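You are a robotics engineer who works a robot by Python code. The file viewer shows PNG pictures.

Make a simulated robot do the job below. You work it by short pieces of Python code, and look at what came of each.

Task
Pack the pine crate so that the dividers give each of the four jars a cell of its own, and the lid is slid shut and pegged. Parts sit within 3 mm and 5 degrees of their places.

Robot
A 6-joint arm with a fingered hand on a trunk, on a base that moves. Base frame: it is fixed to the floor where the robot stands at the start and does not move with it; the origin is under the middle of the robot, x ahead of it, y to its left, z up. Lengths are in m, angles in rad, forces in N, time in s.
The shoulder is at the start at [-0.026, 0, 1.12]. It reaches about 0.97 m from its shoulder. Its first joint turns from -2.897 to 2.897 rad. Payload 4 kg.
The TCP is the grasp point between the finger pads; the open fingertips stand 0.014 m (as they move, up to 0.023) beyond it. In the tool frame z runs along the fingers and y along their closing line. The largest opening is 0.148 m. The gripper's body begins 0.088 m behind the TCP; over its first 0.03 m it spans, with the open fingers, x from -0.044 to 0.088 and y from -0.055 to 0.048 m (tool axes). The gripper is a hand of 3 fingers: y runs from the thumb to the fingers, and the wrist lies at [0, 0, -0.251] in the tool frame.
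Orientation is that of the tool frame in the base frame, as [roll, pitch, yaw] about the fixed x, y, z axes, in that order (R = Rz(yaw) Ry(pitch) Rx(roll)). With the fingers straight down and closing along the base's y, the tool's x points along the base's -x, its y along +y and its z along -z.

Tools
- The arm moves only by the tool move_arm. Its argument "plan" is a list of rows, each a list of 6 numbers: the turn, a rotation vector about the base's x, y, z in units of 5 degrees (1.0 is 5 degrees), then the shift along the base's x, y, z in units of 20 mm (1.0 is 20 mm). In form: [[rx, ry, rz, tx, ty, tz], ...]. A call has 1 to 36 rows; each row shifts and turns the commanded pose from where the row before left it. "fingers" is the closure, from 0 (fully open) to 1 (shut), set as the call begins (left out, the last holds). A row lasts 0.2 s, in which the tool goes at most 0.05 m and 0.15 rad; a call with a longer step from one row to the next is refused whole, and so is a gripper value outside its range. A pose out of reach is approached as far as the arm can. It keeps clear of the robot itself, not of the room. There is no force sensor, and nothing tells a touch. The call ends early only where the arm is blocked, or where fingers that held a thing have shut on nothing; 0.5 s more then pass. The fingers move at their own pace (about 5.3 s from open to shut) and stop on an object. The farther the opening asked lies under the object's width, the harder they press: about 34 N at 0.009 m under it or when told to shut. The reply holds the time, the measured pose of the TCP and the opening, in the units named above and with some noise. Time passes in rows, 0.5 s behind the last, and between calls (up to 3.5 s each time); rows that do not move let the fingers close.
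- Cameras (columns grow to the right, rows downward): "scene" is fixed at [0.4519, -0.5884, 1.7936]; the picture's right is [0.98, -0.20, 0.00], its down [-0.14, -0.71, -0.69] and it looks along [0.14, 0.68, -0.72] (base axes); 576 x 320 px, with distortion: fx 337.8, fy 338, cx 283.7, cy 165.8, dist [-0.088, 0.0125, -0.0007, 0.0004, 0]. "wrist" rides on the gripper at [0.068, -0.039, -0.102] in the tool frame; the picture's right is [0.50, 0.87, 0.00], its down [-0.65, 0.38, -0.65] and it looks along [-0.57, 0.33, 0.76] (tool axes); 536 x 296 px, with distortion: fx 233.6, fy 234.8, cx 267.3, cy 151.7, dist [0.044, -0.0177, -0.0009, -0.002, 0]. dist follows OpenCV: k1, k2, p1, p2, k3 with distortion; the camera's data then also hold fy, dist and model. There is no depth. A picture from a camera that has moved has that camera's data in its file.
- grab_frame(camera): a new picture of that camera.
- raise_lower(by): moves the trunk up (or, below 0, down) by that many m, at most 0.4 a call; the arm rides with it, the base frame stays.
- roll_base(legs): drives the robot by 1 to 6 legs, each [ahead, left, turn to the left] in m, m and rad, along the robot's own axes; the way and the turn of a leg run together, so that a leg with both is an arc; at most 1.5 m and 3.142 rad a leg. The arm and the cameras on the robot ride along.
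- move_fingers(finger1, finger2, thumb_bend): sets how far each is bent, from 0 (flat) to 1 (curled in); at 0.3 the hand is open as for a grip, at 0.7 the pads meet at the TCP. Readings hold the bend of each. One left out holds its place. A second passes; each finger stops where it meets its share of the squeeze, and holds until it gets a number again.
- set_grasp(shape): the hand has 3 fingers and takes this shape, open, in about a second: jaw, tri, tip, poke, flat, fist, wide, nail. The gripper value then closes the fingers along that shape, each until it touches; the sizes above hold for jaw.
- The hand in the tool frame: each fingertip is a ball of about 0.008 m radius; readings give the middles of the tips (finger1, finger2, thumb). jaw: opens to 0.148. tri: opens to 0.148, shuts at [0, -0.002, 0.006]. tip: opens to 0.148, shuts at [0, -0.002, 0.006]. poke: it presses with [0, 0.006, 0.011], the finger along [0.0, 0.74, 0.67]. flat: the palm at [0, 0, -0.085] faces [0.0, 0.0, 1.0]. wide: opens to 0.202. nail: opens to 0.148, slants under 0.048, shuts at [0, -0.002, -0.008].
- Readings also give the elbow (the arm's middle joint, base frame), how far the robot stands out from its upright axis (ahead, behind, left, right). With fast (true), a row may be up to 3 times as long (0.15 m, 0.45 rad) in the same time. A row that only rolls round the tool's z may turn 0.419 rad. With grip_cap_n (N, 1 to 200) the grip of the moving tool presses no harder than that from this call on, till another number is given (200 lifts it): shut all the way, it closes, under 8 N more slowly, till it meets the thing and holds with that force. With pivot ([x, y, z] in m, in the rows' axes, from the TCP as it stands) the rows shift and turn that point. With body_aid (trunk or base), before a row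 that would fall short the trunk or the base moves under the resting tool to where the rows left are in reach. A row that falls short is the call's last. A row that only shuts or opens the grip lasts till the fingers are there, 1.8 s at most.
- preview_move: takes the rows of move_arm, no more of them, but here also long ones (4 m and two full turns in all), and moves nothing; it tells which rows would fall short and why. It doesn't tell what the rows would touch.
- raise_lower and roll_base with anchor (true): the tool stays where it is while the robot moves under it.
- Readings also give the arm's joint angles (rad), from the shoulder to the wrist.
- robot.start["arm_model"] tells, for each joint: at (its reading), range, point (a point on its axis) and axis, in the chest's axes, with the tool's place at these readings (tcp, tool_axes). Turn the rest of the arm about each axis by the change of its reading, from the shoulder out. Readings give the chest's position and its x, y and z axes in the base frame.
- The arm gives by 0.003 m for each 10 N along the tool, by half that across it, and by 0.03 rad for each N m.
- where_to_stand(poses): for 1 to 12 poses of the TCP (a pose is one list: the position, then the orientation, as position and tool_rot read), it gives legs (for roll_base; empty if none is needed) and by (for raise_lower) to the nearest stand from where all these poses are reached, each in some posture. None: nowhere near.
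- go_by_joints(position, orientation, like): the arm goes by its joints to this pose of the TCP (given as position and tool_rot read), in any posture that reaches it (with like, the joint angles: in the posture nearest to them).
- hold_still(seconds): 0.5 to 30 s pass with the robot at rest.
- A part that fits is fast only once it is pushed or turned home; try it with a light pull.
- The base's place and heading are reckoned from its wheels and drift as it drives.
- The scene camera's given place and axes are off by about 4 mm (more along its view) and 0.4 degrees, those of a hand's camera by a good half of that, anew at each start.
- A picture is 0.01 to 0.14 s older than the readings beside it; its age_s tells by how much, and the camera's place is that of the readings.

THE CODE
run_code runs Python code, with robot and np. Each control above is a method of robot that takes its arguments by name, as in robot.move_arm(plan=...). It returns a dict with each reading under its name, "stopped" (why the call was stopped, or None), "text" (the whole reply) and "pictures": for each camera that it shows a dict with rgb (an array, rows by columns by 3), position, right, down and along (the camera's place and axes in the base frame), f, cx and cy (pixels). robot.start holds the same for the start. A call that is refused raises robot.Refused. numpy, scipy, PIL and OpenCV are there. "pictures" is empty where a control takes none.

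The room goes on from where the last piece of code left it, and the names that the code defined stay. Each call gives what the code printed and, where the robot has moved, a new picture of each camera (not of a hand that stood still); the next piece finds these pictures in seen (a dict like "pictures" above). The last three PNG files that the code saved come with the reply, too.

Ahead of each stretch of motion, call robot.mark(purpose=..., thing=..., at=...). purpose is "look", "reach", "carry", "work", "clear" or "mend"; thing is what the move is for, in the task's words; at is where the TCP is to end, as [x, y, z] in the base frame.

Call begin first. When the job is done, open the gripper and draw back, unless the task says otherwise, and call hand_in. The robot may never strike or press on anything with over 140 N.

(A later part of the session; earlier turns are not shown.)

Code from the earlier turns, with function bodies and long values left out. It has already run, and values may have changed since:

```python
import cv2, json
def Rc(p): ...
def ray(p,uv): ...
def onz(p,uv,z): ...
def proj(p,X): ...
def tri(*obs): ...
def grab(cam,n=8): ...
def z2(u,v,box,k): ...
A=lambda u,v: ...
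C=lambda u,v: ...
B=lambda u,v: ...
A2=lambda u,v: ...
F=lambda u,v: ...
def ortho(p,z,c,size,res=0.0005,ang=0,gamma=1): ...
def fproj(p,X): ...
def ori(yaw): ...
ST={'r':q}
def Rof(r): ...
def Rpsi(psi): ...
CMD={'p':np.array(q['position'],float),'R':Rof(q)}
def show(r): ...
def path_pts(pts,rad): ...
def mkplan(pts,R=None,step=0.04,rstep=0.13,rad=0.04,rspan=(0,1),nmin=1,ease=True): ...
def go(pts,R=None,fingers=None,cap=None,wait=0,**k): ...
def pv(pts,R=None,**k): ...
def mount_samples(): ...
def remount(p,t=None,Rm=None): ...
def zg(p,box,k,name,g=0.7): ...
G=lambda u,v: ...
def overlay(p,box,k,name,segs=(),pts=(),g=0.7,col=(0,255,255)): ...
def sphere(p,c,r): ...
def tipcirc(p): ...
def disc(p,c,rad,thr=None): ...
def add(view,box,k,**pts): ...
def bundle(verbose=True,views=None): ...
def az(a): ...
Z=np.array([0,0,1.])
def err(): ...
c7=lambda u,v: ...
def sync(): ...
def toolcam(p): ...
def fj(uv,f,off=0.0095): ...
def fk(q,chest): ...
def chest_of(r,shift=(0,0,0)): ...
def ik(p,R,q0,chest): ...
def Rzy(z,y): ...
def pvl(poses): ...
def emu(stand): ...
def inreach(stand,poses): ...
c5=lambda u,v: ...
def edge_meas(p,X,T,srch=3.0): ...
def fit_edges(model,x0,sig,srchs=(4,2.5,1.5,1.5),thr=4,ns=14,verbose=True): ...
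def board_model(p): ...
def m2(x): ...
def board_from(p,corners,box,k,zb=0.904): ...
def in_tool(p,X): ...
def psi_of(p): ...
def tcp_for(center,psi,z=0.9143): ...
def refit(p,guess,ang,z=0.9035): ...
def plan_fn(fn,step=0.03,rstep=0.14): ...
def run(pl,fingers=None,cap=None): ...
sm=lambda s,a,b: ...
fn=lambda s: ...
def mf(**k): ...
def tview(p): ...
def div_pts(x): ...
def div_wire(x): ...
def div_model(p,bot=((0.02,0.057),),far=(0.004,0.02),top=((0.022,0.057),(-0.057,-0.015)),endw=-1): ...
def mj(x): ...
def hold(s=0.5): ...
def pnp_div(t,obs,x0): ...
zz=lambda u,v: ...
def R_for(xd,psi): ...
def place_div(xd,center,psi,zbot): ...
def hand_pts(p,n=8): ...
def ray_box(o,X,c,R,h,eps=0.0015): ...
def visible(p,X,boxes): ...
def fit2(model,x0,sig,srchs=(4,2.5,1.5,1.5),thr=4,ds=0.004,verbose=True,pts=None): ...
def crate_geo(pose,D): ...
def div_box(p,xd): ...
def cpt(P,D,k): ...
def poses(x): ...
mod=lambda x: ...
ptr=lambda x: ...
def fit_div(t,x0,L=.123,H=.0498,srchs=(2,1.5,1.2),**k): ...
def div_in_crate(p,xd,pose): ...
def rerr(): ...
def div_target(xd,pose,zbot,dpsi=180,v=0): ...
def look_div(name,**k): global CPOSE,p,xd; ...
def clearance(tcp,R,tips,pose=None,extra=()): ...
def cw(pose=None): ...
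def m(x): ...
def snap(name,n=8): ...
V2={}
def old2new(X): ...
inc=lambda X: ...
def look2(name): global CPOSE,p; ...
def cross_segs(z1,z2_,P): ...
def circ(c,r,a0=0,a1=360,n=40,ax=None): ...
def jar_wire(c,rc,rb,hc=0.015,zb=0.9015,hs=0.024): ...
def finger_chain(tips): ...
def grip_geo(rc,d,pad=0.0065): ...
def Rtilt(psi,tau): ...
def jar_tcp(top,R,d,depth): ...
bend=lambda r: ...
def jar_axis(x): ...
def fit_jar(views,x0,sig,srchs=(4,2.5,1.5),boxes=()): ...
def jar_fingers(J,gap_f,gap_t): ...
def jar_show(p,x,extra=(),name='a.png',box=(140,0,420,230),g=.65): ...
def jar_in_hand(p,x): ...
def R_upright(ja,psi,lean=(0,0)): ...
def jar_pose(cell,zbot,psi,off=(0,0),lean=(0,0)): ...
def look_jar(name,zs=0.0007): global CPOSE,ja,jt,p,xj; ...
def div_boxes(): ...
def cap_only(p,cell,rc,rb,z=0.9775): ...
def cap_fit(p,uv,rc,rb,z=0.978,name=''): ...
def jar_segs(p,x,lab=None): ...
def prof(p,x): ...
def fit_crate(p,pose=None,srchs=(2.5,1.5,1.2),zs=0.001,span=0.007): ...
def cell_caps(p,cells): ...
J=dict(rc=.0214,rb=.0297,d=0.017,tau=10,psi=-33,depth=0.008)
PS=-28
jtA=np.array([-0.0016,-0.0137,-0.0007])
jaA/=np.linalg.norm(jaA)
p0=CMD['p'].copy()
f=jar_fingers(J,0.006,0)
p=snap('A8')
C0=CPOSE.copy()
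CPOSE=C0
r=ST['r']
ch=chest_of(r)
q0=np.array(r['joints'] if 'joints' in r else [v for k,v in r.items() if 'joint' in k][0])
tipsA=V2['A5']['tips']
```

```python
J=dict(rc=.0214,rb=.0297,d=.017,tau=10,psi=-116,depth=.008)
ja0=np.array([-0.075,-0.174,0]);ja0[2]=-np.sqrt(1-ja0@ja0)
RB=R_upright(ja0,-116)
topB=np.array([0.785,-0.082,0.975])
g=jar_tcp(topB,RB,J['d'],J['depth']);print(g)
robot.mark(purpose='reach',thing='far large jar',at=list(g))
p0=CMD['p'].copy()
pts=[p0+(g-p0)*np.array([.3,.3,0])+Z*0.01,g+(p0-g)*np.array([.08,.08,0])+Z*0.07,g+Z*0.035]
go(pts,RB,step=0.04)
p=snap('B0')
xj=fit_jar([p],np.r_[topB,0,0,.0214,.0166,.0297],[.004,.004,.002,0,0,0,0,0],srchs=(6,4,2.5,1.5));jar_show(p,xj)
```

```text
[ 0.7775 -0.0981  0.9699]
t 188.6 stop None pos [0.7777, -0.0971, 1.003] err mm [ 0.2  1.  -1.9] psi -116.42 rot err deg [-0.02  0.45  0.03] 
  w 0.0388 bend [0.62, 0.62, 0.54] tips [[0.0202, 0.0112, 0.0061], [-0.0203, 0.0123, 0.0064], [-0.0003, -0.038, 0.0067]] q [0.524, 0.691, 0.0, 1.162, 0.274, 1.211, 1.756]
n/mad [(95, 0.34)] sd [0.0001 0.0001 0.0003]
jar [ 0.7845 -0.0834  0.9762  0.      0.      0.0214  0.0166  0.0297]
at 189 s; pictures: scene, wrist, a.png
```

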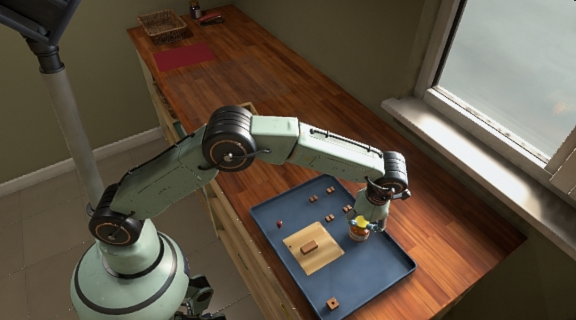

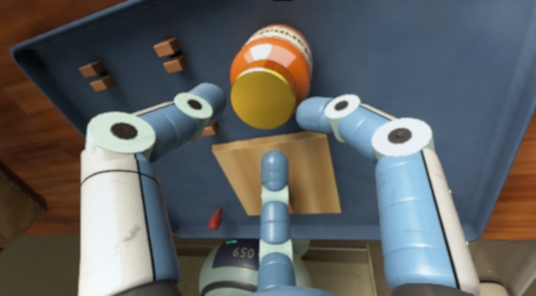

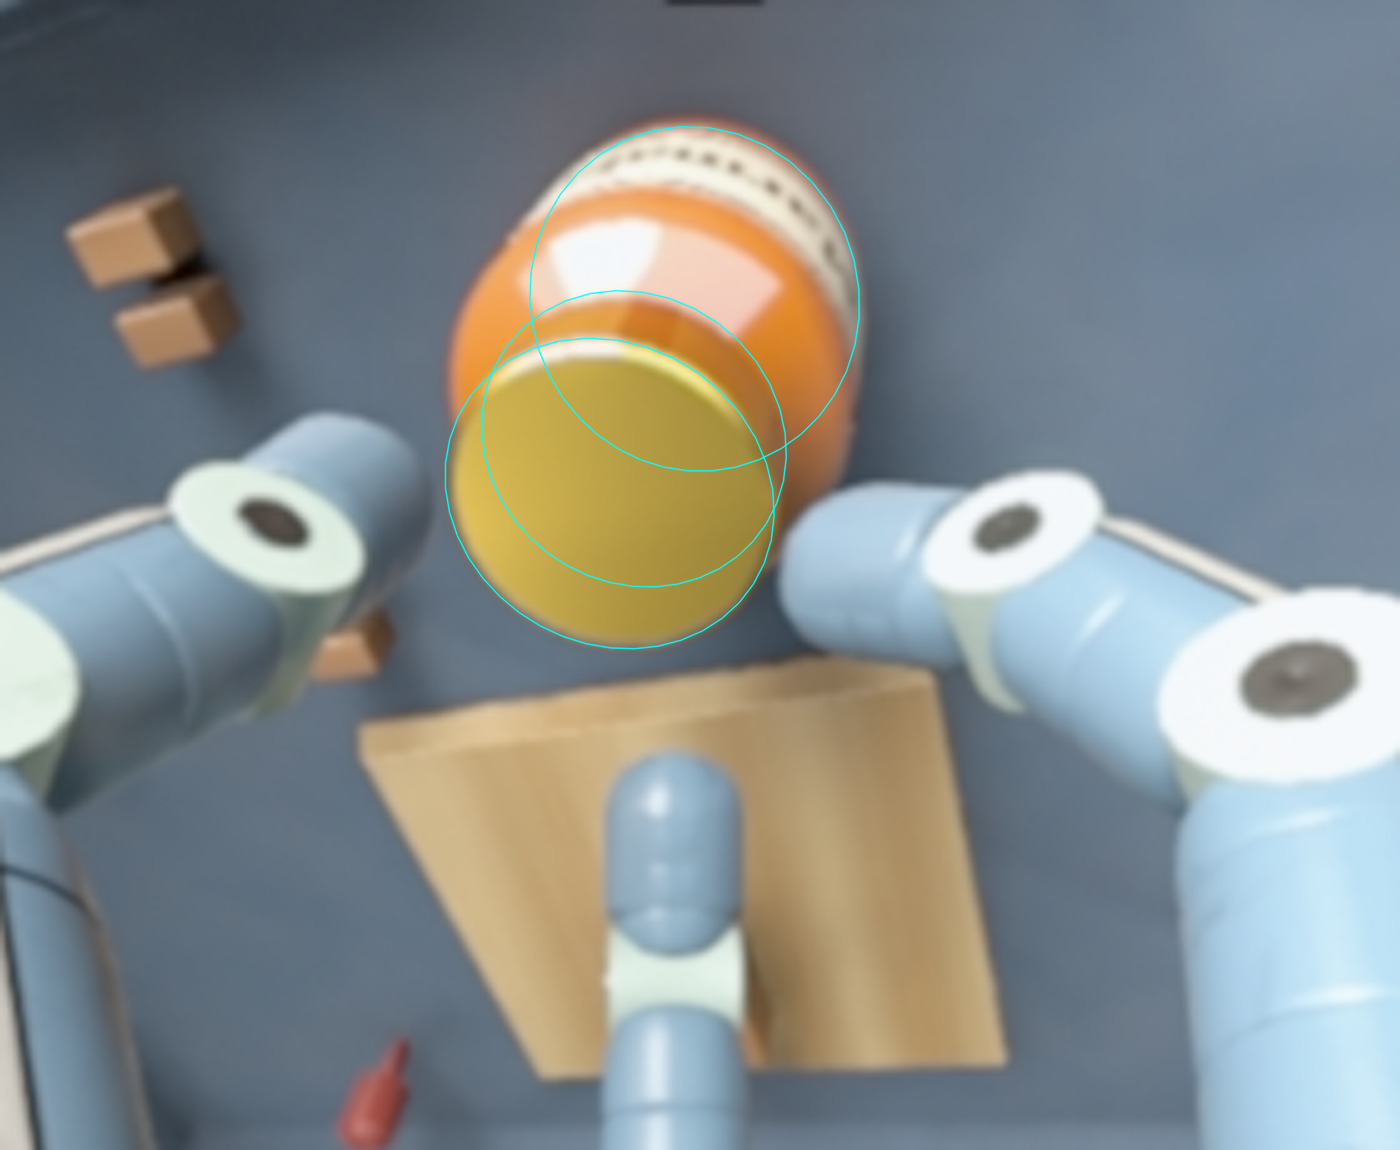

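```python
f=jar_fingers(J,0.0045,0.006)
mf(thumb_bend=f['thumb_bend'])
topB=np.r_[xj[:2],0.9755]
g=jar_tcp(topB,RB,J['d'],J['depth'])
go([g],step=0.012)
p=snap('B1')
xj=fit_jar([p],np.r_[topB,0,0,.0214,.0166,.0297],[.002,.002,.001,0,0,0,0,0],srchs=(4,2.5,1.5));jar_show(p,xj)
print(in_tool(p,xj[:3]-Z*J['depth']),p['tips'])
```

```text
t 189.4 stop None pos [0.7777, -0.0969, 1.0031] err mm [ 0.2  1.2 -1.8] psi -116.34 rot err deg [-0.13  0.37  0.09] 
  w 0.0512 bend [0.62, 0.62, 0.46] tips [[0.0202, 0.0112, 0.0061], [-0.0203, 0.0123, 0.0064], [0.0002, -0.0525, 0.0055]] q [0.524, 0.689, 0.0, 1.164, 0.272, 1.21, 1.756]
t 190.5 stop None pos [0.7776, -0.0995, 0.9702] err mm [ 0.6  0.  -0.2] psi -116.34 rot err deg [-0.13  0.37  0.09] 
  w 0.0515 bend [0.62, 0.62, 0.46] tips [[0.0202, 0.0112, 0.0061], [-0.0203, 0.0123, 0.0064], [0.0002, -0.0525, 0.0055]] q [0.524, 0.726, 0.0, 1.199, 0.281, 1.143, 1.735]
n/mad [(112, 0.37)] sd [0.0001 0.0001 0.0002]
jar [ 0.7841 -0.0827  0.9755  0.      0.      0.0214  0.0166  0.0297]
[-0.0006 -0.0175  0.0061] [[ 0.0202  0.0112  0.0061]
 [-0.0203  0.0123  0.0064]
 [ 0.0002 -0.0525  0.0055]]
at 191 s; pictures: scene, wrist, a.png
```

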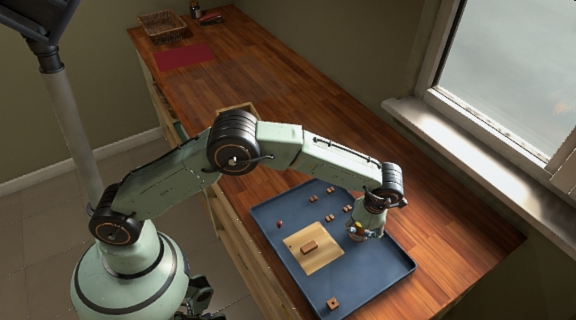

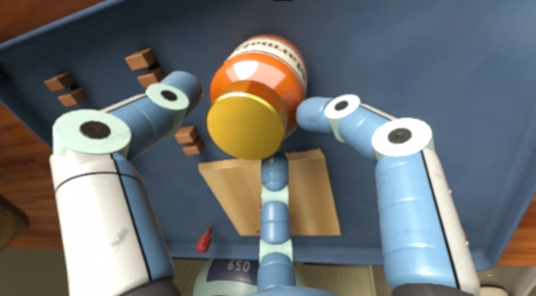

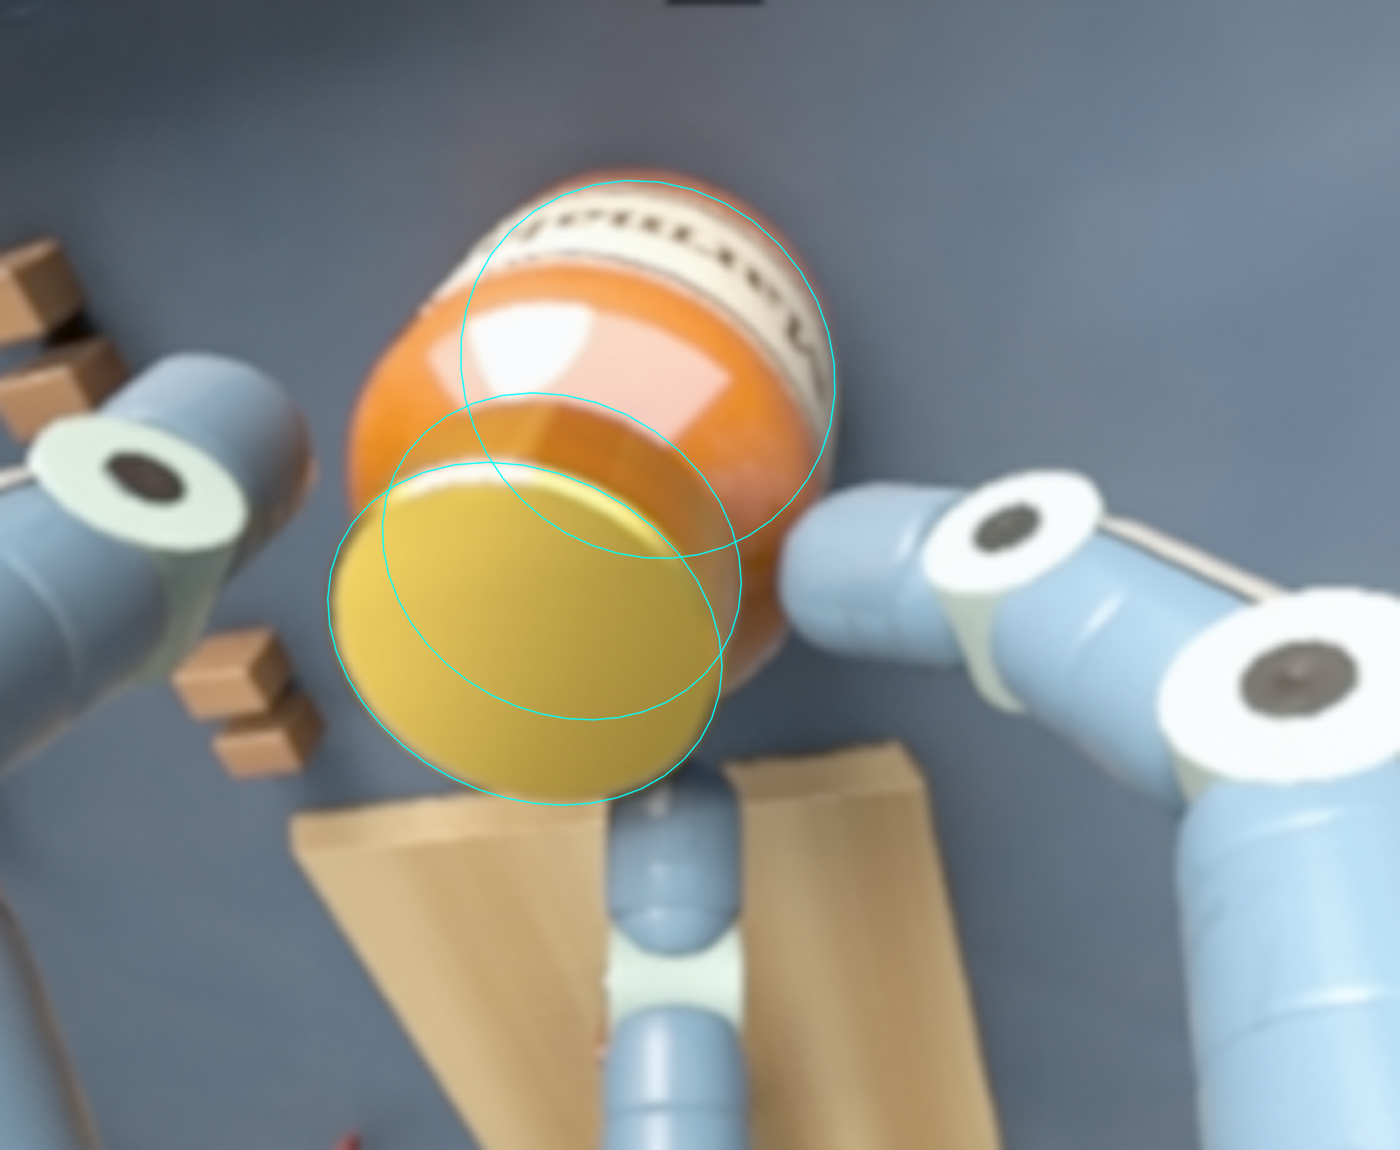

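```python
mf(**jar_fingers(J,-0.0038,-0.0022));hold(0.5)
robot.mark(purpose='carry',thing='far large jar',at=list(jar_pose('FR',0.906,-116)[0]))
go([CMD['p']+Z*0.02],step=0.008)
p=snap('B2')
x_=xj.copy();x_[:3]+=Z*0.02+az(-116)*0.002
xj=fit_jar([p],x_,[.002,.002,.001,3,3,0,0,0],srchs=(5,4,2.5,1.5));jar_show(p,xj)
jt,ja=jar_in_hand(p,xj);print(jt,ja)
```

```text
t 191.8 stop None pos [0.7785, -0.0991, 0.9729] err mm [1.5 0.4 2.5] psi -116.33 rot err deg [-0.45  0.21  0.05] 
  w 0.0386 bend [0.65, 0.66, 0.51] tips [[0.0122, 0.0094, 0.0065], [-0.0116, 0.0079, 0.0074], [-0.0004, -0.0432, 0.0062]] q [0.522, 0.723, 0.0, 1.199, 0.276, 1.141, 1.738]
t 192.3 stop None pos [0.7791, -0.1003, 0.9707] err mm [ 2.1 -0.8  0.3] psi -116.30 rot err deg [-0.35  0.29  0.1 ] 
  w 0.0397 bend [0.67, 0.67, 0.5] tips [[0.0115, 0.0066, 0.0077], [-0.0131, 0.0055, 0.0063], [0.0008, -0.0461, 0.0059]] q [0.522, 0.724, 0.0, 1.199, 0.276, 1.14, 1.738]
t 193.6 stop None pos [0.7793, -0.0994, 0.9908] err mm [2.3 0.1 0.4] psi -116.32 rot err deg [-0.25  0.37  0.1 ] 
  w 0.0378 bend [0.67, 0.67, 0.5] tips [[0.0101, 0.007, 0.0065], [-0.0098, 0.0072, 0.0063], [-0.0006, -0.0438, 0.0058]] q [0.525, 0.705, 0.0, 1.173, 0.274, 1.185, 1.747]
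n/mad [(87, 0.38)] sd [0.0002 0.0001 0.0002 0.2269 0.1845]
jar [ 0.7837 -0.0822  0.9932  3.6106  0.3455  0.0214  0.0166  0.0297]
[-0.0017 -0.0187  0.0006] [-0.0423 -0.1207 -0.9918]
at 194 s; pictures: scene, wrist, a.png
```

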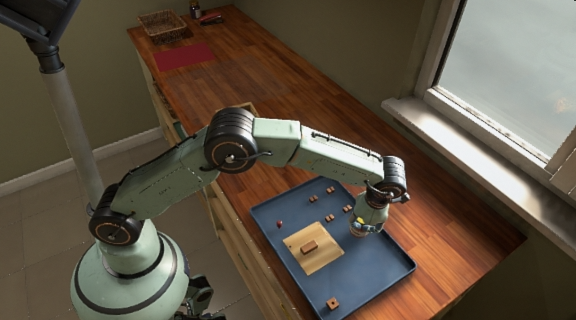

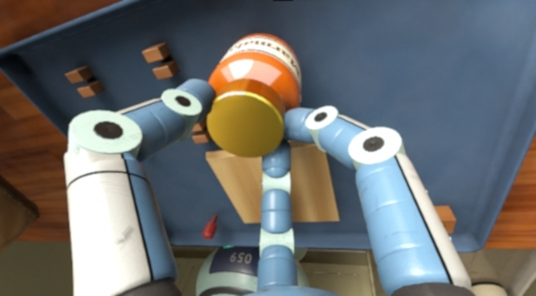

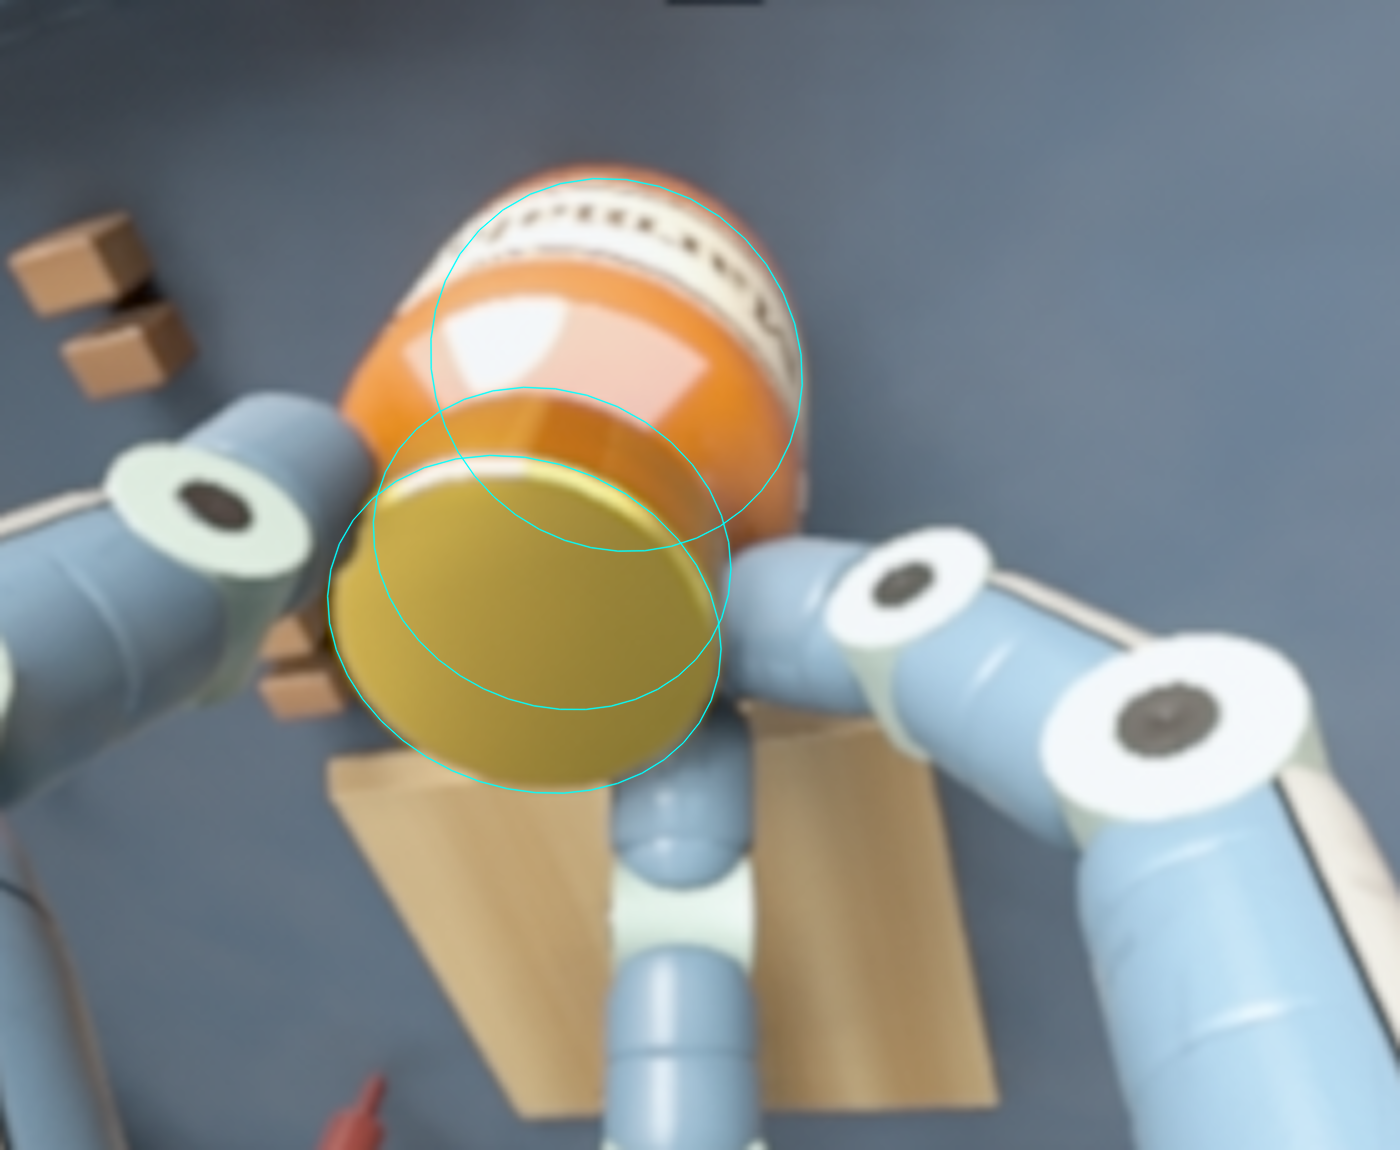

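```python
for ns,top in((('B0','B1'),topB),(('n0','n1'),np.array([0.7105,-0.2345,0.9755]))):
  for n in ns:
    x=fit_jar([V2[n]],np.r_[top,0,0,.0212,.015,.0297],[.002,.002,.0005,0,0,.001,.002,.001],srchs=(4,2.5,1.5))
    if n=='B1':xB=x.copy()
hold(1.0)
p=snap('B3')
for n in('B2','B3'):
    x_=xj.copy();x_[5:]=xB[5:]
    x=fit_jar([V2[n]],x_,[.002,.002,.001,3,3,0,0,0],srchs=(3,2.5,1.5));print(jar_in_hand(V2[n],x))
jar_show(p,x)
a=V2['B2']['f32'][30:160,200:305].mean(2).astype(np.float32);b=p['f32'][30:160,200:305].mean(2).astype(np.float32);print(cv2.phaseCorrelate(a,b))
```

```text
n/mad [(95, 0.17)] sd [0.0003 0.0001 0.0005 0.0001 0.0004 0.0002]
jar [ 0.7843 -0.0835  0.9756  0.      0.      0.0216  0.0138  0.0299]
n/mad [(107, 0.26)] sd [0.0008 0.0003 0.0012 0.0003 0.0003 0.0005]
jar [ 0.7836 -0.0825  0.9747  0.      0.      0.0217  0.0146  0.0301]
n/mad [(94, 0.36)] sd [0.0002 0.0003 0.0007 0.0001 0.0006 0.0002]
jar [ 0.7109 -0.2339  0.9759  0.      0.      0.0203  0.0191  0.0298]
n/mad [(111, 0.25)] sd [0.0002 0.0003 0.0005 0.0001 0.0004 0.0002]
jar [ 0.7093 -0.2357  0.9757  0.      0.      0.0213  0.0142  0.0295]
t 194.6 stop None pos [0.7781, -0.0987, 0.9895] err mm [ 1.1  0.8 -0.9] psi -116.40 rot err deg [-0.18  0.4   0.04] 
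  w 0.0378 bend [0.67, 0.67, 0.5] tips [[0.0101, 0.007, 0.0065], [-0.0098, 0.0072, 0.0063], [-0.0006, -0.0438, 0.0058]] q [0.524, 0.709, 0.0, 1.173, 0.274, 1.185, 1.747]
n/mad [(95, 0.19)] sd [0.0001 0.0001 0.0002 0.1507 0.1442]
jar [ 0.7833 -0.082   0.9924  4.1076  0.0332  0.0217  0.0146  0.0301]
(array([-0.0021, -0.0186,  0.0014]), array([-0.0434, -0.1106, -0.9929]))
n/mad [(94, 0.18)] sd [0.0001 0.0001 0.0002 0.153  0.1448]
jar [ 0.7833 -0.082   0.9924  4.0584  0.0134  0.0217  0.0146  0.0301]
(array([-0.0021, -0.0186,  0.0014]), array([-0.0441, -0.1112, -0.9928]))
((0.010249788074006005, 0.5214146186102795), 1.004935811936283)
at 195 s; pictures: scene, wrist, a.png
```

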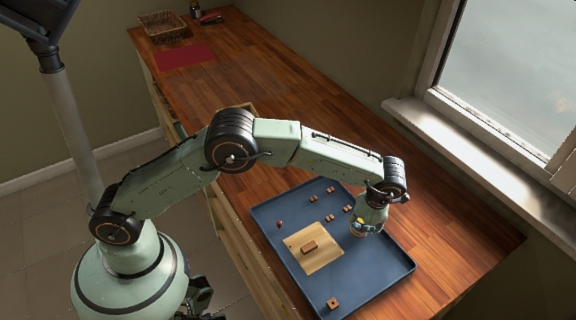

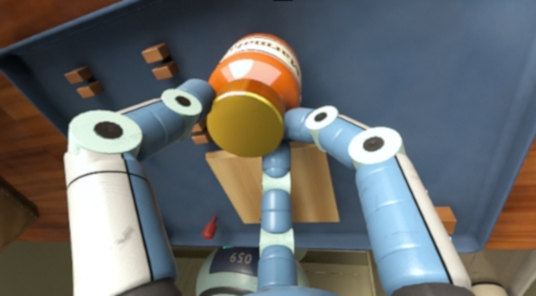

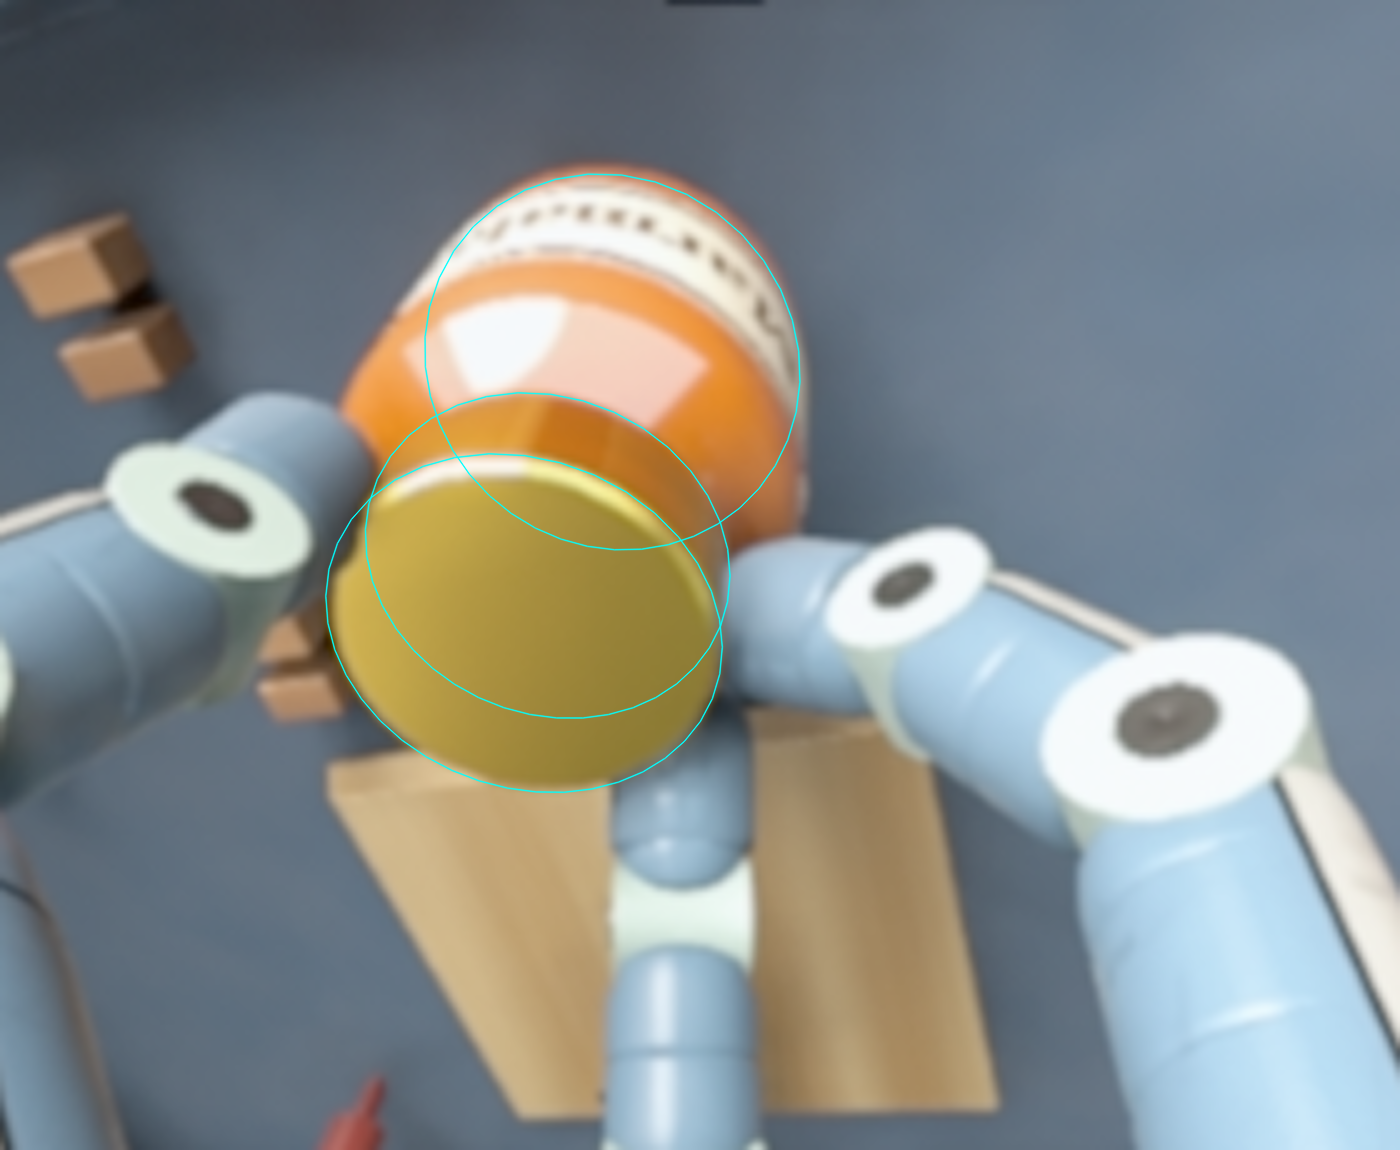

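```python
xj=x.copy();jtB=np.array([-0.0018,-0.0187,0.0009]);jaB=np.array([-0.044,-0.113,-0.9926]);jaB/=np.linalg.norm(jaB);jt,ja=jtB,jaB
for ps in(-118,-116,-115,-114):
    o=[]
    for zb,ln in((1.005,0),(0.906,1.0)):
        g,Rg=jar_pose('FR',zb,ps,(0.0003*ln,0.0003*ln),(-ln,-ln));q,e=ik(g,Rg,np.r_[q0[:6],2.9],ch);o.append(np.degrees(q[6]).round(1))
    print(ps,o,(clearance(g,Rg,p['tips']+[[0,0,0],[0,0,0],[0,-0.0015,0]])*1000).round(1))
PS=-113.5
g,Rg=jar_pose('FR',1.005,PS,(-0.001,-0.001))
p0=CMD['p'].copy()
pts=[p0+Z*0.07+(g-p0)*np.array([.15,.15,0]),g+Z*0.012-(g-p0)*np.array([.2,.2,0]),g]
t_=robot.preview_move(plan=mkplan(pts,Rg,step=0.035)[0])['text'];print(t_)
if t_.startswith('every row'):
    go(pts,Rg,step=0.035);look_jar('B4')
```

```text
-118 [np.float64(174.9), np.float64(174.3)] [21.9 33.5  1.3 71.3]
-116 [np.float64(172.6), np.float64(171.9)] [20.1 34.5  0.6 71.6]
-115 [np.float64(171.5), np.float64(170.8)] [19.2 34.7  0.3 71.8]
-114 [np.float64(170.3), np.float64(169.6)] [18.3 35.  -0.1 72. ]
every row is in reach
fingertips at the last pose, as now bent (base frame): [[0.503, 0.445, 1.068], [0.485, 0.453, 1.069], [0.514, 0.495, 1.075]]
t 199.2 stop None pos [0.4952, 0.4541, 1.076] err mm [-0.  -1.4 -1.2] psi -113.38 rot err deg [-0.21  0.21  0.28] 
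  w 0.0378 bend [0.68, 0.68, 0.5] tips [[0.0101, 0.007, 0.0065], [-0.0098, 0.0072, 0.0063], [0.0001, -0.0456, 0.0057]] q [-0.625, 0.497, 0.0, 1.302, -0.016, 1.131, 2.953]
n/mad [(103, 0.11)] sd [0.0001 0.0001 0.0002 0.0638]
crate [ 0.4776  0.4407  0.0015 12.3909]
n/mad [(87, 0.27)] sd [0.0001 0.0001 0.0002 0.2327 0.1827]
jar [ 0.5013  0.4736  1.0785 -1.4501  1.0314  0.0217  0.0146  0.0301]
in hand [-0.0016 -0.0191  0.001 ] [-0.0375 -0.1432 -0.989 ] top [  30.2   27.  1077. ] foot [  28.6   25.5 1004.1] clr [ 73.3  77.9  71.1 168.4]
at 199 s; pictures: scene, wrist, a.png
```

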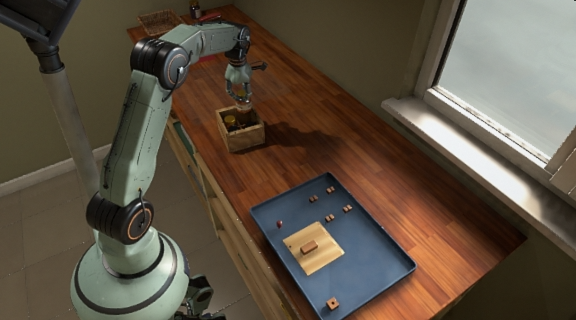

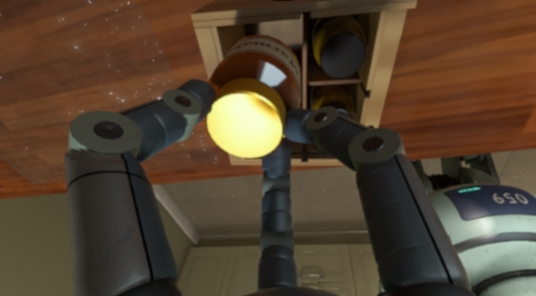

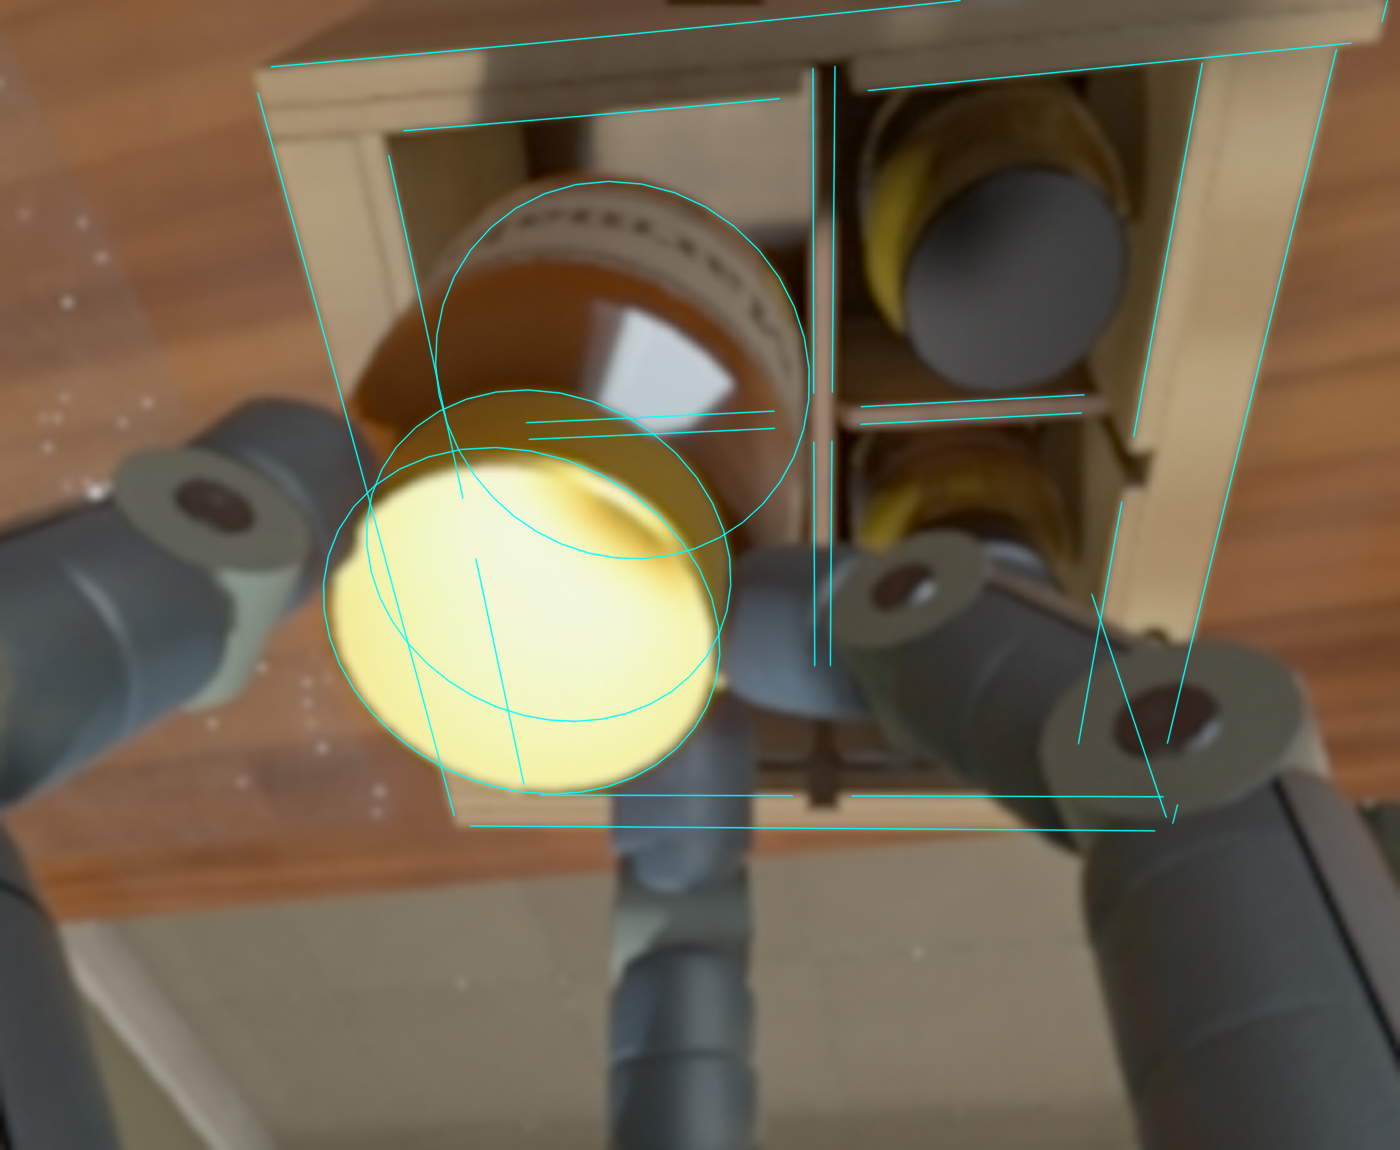

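```python
def labshift(pa,pb,box=(232,36,296,72)):
    def hp(p):g=np.log(p['f32'].mean(2)+5).astype(np.float32);return cv2.resize(g-cv2.GaussianBlur(g,(0,0),2.5),None,fx=5,fy=5,interpolation=cv2.INTER_CUBIC)
    a,b=hp(pa),hp(pb);x0,y0,x1,y1=[5*k for k in box];m=cv2.matchTemplate(b[y0-30:y1+30,x0-30:x1+30],a[y0:y1,x0:x1],cv2.TM_CCOEFF_NORMED);_,mx,_,l=cv2.minMaxLoc(m);return (np.array(l)-30)/5,mx
print(labshift(V2['B3'],p,(238,38,280,50)),labshift(V2['B3'],p,(280,45,298,70)))
cap_fit(p,z2(1015,280,(140,0,420,230),5),.0177,.0231,name='NR')
jtB=jtB+[0,-0.0001,0.0002];jaB=np.array([-0.042,-0.116,-0.9924]);jaB/=np.linalg.norm(jaB);jt,ja=jtB,jaB
PS=-114
g1,Rg=jar_pose('FR',0.998,PS,(-0.0013,-0.0013))
g2,_=jar_pose('FR',0.959,PS,(-0.0005,-0.0005))
go([g1,g2],Rg,step=0.012,rad=0.002,rspan=(0,.3))
look_jar('B5')
```

```text
(array([-1. ,  0.8]), 0.813269317150116) (array([-0.6,  0.2]), 0.6693960428237915)
n/mad [(53, 0.22)] sd [0.0003 0.0002 0.0007]
NR [ 30.4 -36.1 976.6]
t 200.9 stop None pos [0.5007, 0.454, 1.0316] err mm [ 3.2 -1.7 -0.7] psi -113.84 rot err deg [-0.16  0.32  0.32] 
  w 0.0378 bend [0.68, 0.68, 0.5] tips [[0.0101, 0.007, 0.0065], [-0.0098, 0.0072, 0.0063], [0.0001, -0.0456, 0.0057]] q [-0.614, 0.541, 0.0, 1.358, -0.016, 1.03, 2.951]
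n/mad [(145, 0.2)] sd [0.     0.0001 0.0001 0.0447]
crate [ 0.4759  0.4403  0.0014 12.3459]
n/mad [(78, 0.33)] sd [0.0001 0.0001 0.0002 0.2026 0.2249]
jar [ 0.5037  0.4735  1.0338 -0.6551 -0.1156  0.0217  0.0146  0.0301]
in hand [-0.0016 -0.0189  0.0008] [-0.0485 -0.1255 -0.9909] top [  34.2   26.5 1032.4] foot [ 34.2  25.6 959.4] clr [ 35.9  45.8  27.3 124.7]
at 201 s; pictures: scene, wrist, a.png
```

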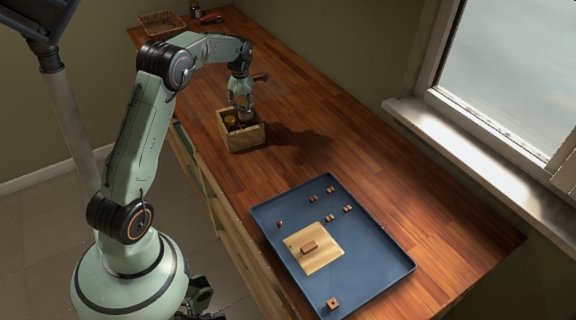

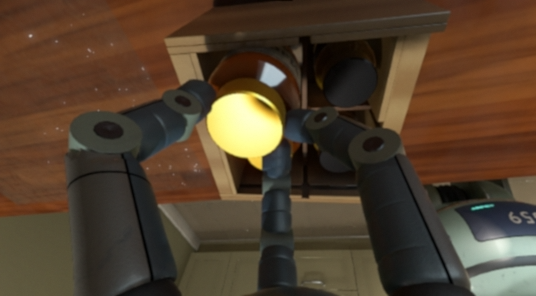

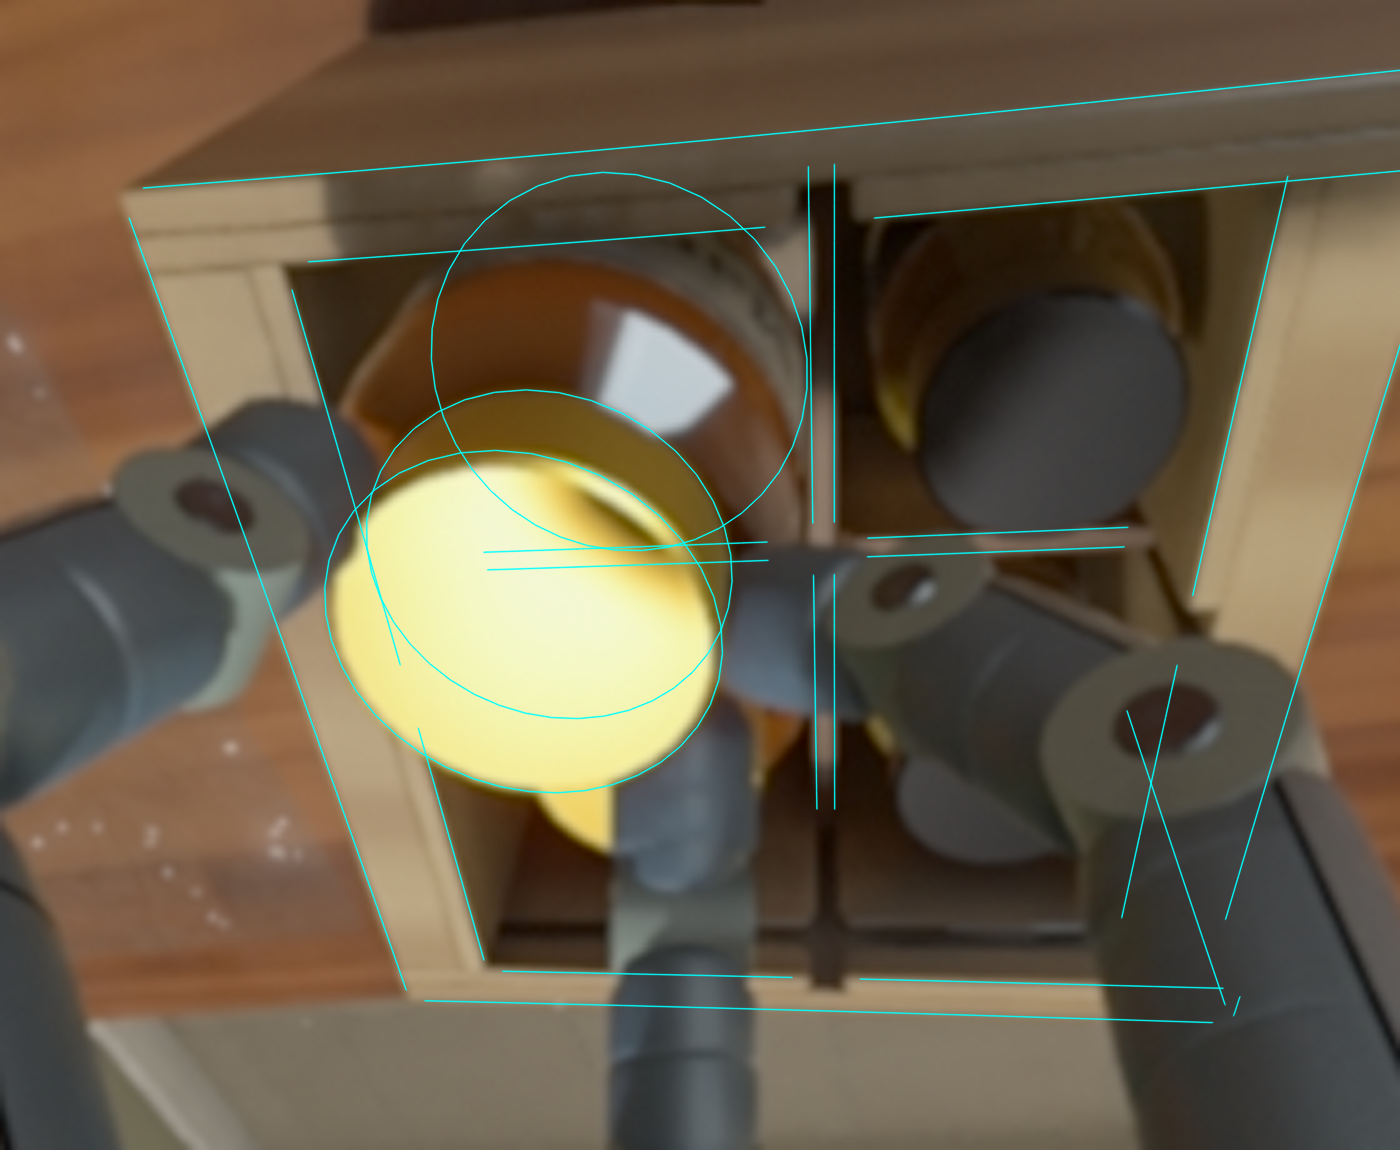

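```python
jt,ja=jtB,jaB
g1,R1=jar_pose('FR',0.955,PS,(0.0006,0.0005))
g2,R2=jar_pose('FR',0.945,PS,(0.0006,0.0005))
g3,R3=jar_pose('FR',0.914,PS,(0.0005,0.0004),(-0.8,-0.6))
go([g1,g2,g3],R3,step=0.007,rad=0.002,rspan=(.4,1))
look_jar('B6')
```

```text
t 203.0 stop None pos [0.4981, 0.4544, 0.9856] err mm [ 2.3 -1.  -1.3] psi -113.70 rot err deg [-0.02 -0.11  0.39] 
  w 0.0378 bend [0.68, 0.68, 0.5] tips [[0.0101, 0.007, 0.0065], [-0.0098, 0.0072, 0.0063], [0.0001, -0.0456, 0.0057]] q [-0.614, 0.572, 0.0, 1.445, -0.024, 0.887, 2.955]
n/mad [(167, 0.19)] sd [0.     0.     0.0001 0.0382]
crate [ 0.4765  0.4399  0.0023 12.2927]
n/mad [(61, 0.17)] sd [0.0001 0.0001 0.0003 0.2998 0.6065]
jar [0.502  0.4734 0.9883 1.0284 1.2105 0.0217 0.0146 0.0301]
in hand [-0.0017 -0.019   0.0012] [-0.0103 -0.1249 -0.9921] top [ 32.1  27.3 986. ] foot [ 30.8  28.9 913. ] clr [19.6 35.5 -0.3 79.4]
at 203 s; pictures: scene, wrist, a.png
```

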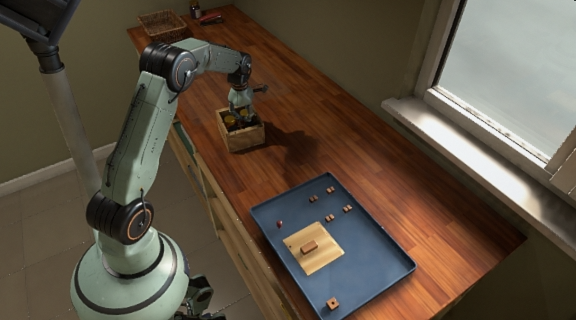

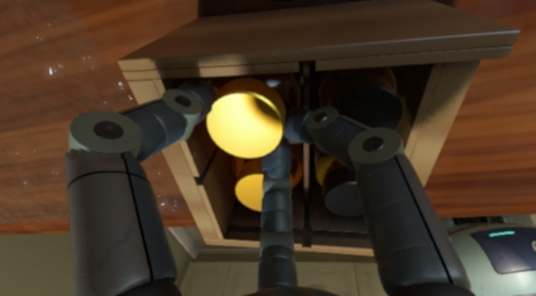

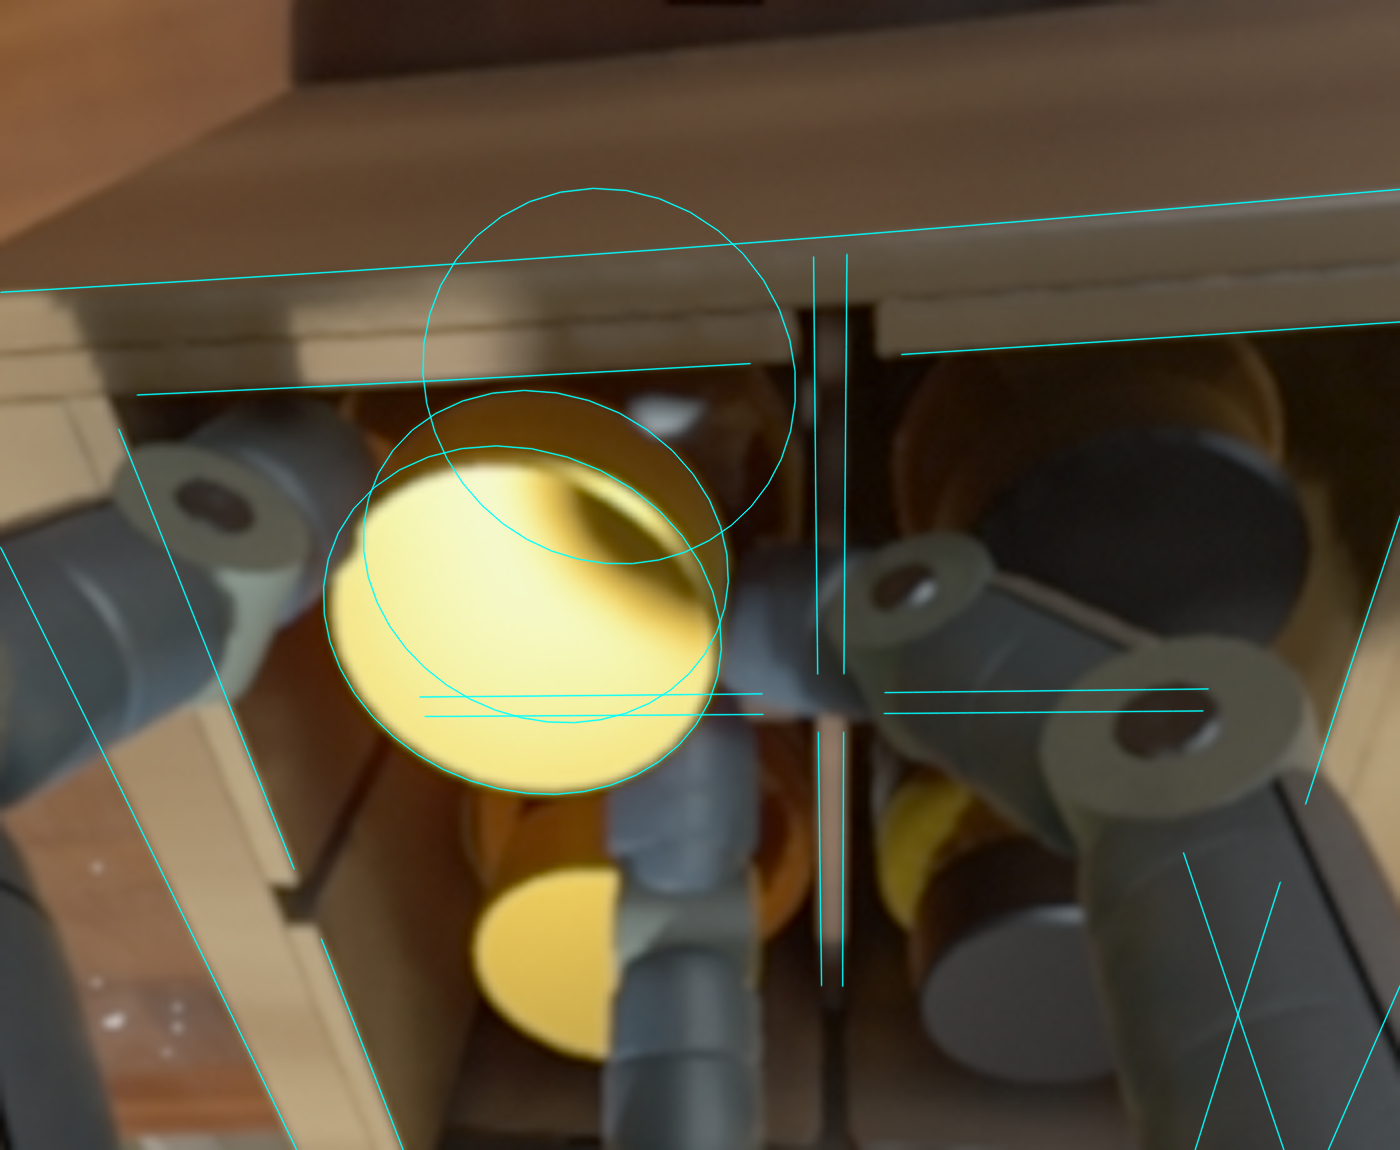

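```python
jt,ja=jtB,jaB
g3,R3=jar_pose('FR',0.9052,PS-0.7,(0.0004,0.0004),(-1.0,-1.5))
print(g3-CMD['p'],clearance(g3,R3,p['tips']))
go([g3],R3,step=0.004)
look_jar('B7')
p0=CMD['p'].copy()
robot.mark(purpose='clear',thing='far large jar',at=list(p0+Z*0.07))
f=jar_fingers(J,0.004,0)
mf(finger1=f['finger1'],finger2=f['finger2'])
go([p0+az(PS+180)*0.0015+Z*0.006,p0+az(PS+180)*0.003+Z*0.015,p0+az(PS+180)*0.003+Z*0.06],step=0.015,rad=0.002)
p=snap('B8');CPOSE=fit_crate(p);cell_caps(p,['FL','FR','NL','NR'])
```

```text
[ 0.0003 -0.0016 -0.0082] [0.0184 0.0344 0.001  0.071 ]
t 204.3 stop None pos [0.4972, 0.4552, 0.9806] err mm [1.2 1.4 1.9] psi -114.78 rot err deg [-0.11  0.07  0.08] 
  w 0.0372 bend [0.69, 0.67, 0.5] tips [[0.0068, 0.0062, 0.0066], [-0.0117, 0.0063, 0.0056], [0.0001, -0.0456, 0.0057]] q [-0.609, 0.571, 0.0, 1.466, -0.014, 0.857, 2.962]
n/mad [(167, 0.2)] sd [0.     0.     0.     0.0346]
crate [ 0.4773  0.4384 -0.0011 12.5386]
n/mad [(50, 0.15)] sd [0.0003 0.0001 0.0004 0.6321 0.7205]
jar [ 0.5019  0.4733  0.9814 -2.2509  1.0851  0.0217  0.0146  0.0301]
in hand [-0.0028 -0.0203  0.0004] [-0.0427 -0.1901 -0.9808] top [ 31.6  28.7 982.5] foot [ 29.6  26.2 909.6] clr [21.2 33.6 -0.1 74.3]
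t 205.6 stop None pos [0.4964, 0.4552, 0.9825] err mm [0.4 1.4 3.8] psi -114.89 rot err deg [-0.11  0.07 -0.03] 
  w 0.0386 bend [0.68, 0.65, 0.51] tips [[0.0113, 0.0081, 0.0026], [-0.0153, 0.0093, 0.0056], [0.0003, -0.045, 0.0068]] q [-0.611, 0.571, 0.0, 1.466, -0.014, 0.859, 2.964]
t 207.5 stop None pos [0.4984, 0.4557, 1.0385] err mm [ 1.1 -0.8 -0.2] psi -114.86 rot err deg [-0.04  0.22  0.02] 
  w 0.0414 bend [0.63, 0.63, 0.51] tips [[0.018, 0.0114, 0.0065], [-0.0173, 0.0105, 0.0059], [-0.0008, -0.0429, 0.0058]] q [-0.614, 0.51, 0.0, 1.398, -0.009, 0.984, 2.964]
n/mad [(169, 0.18)] sd [0.     0.0001 0.0001 0.041 ]
crate [ 0.4775  0.4395  0.0019 12.4138]
n/mad [(24, 0.11)] sd [0.0007 0.0002 0.0009]
FL [-36.7  27.7 976. ]
n/mad [(29, 0.56)] sd [0.0009 0.0003 0.0014]
FR [ 27.7  29.  963.8]
n/mad [(22, 0.0)] sd [0.0009 0.0004 0.001 ]
NL [-36.2 -35.6 976.4]
n/mad [(22, 0.14)] sd [0.0004 0.0002 0.0008]
NR [ 30.7 -33.9 978. ]
at 208 s; pictures: scene, wrist, a.png
```

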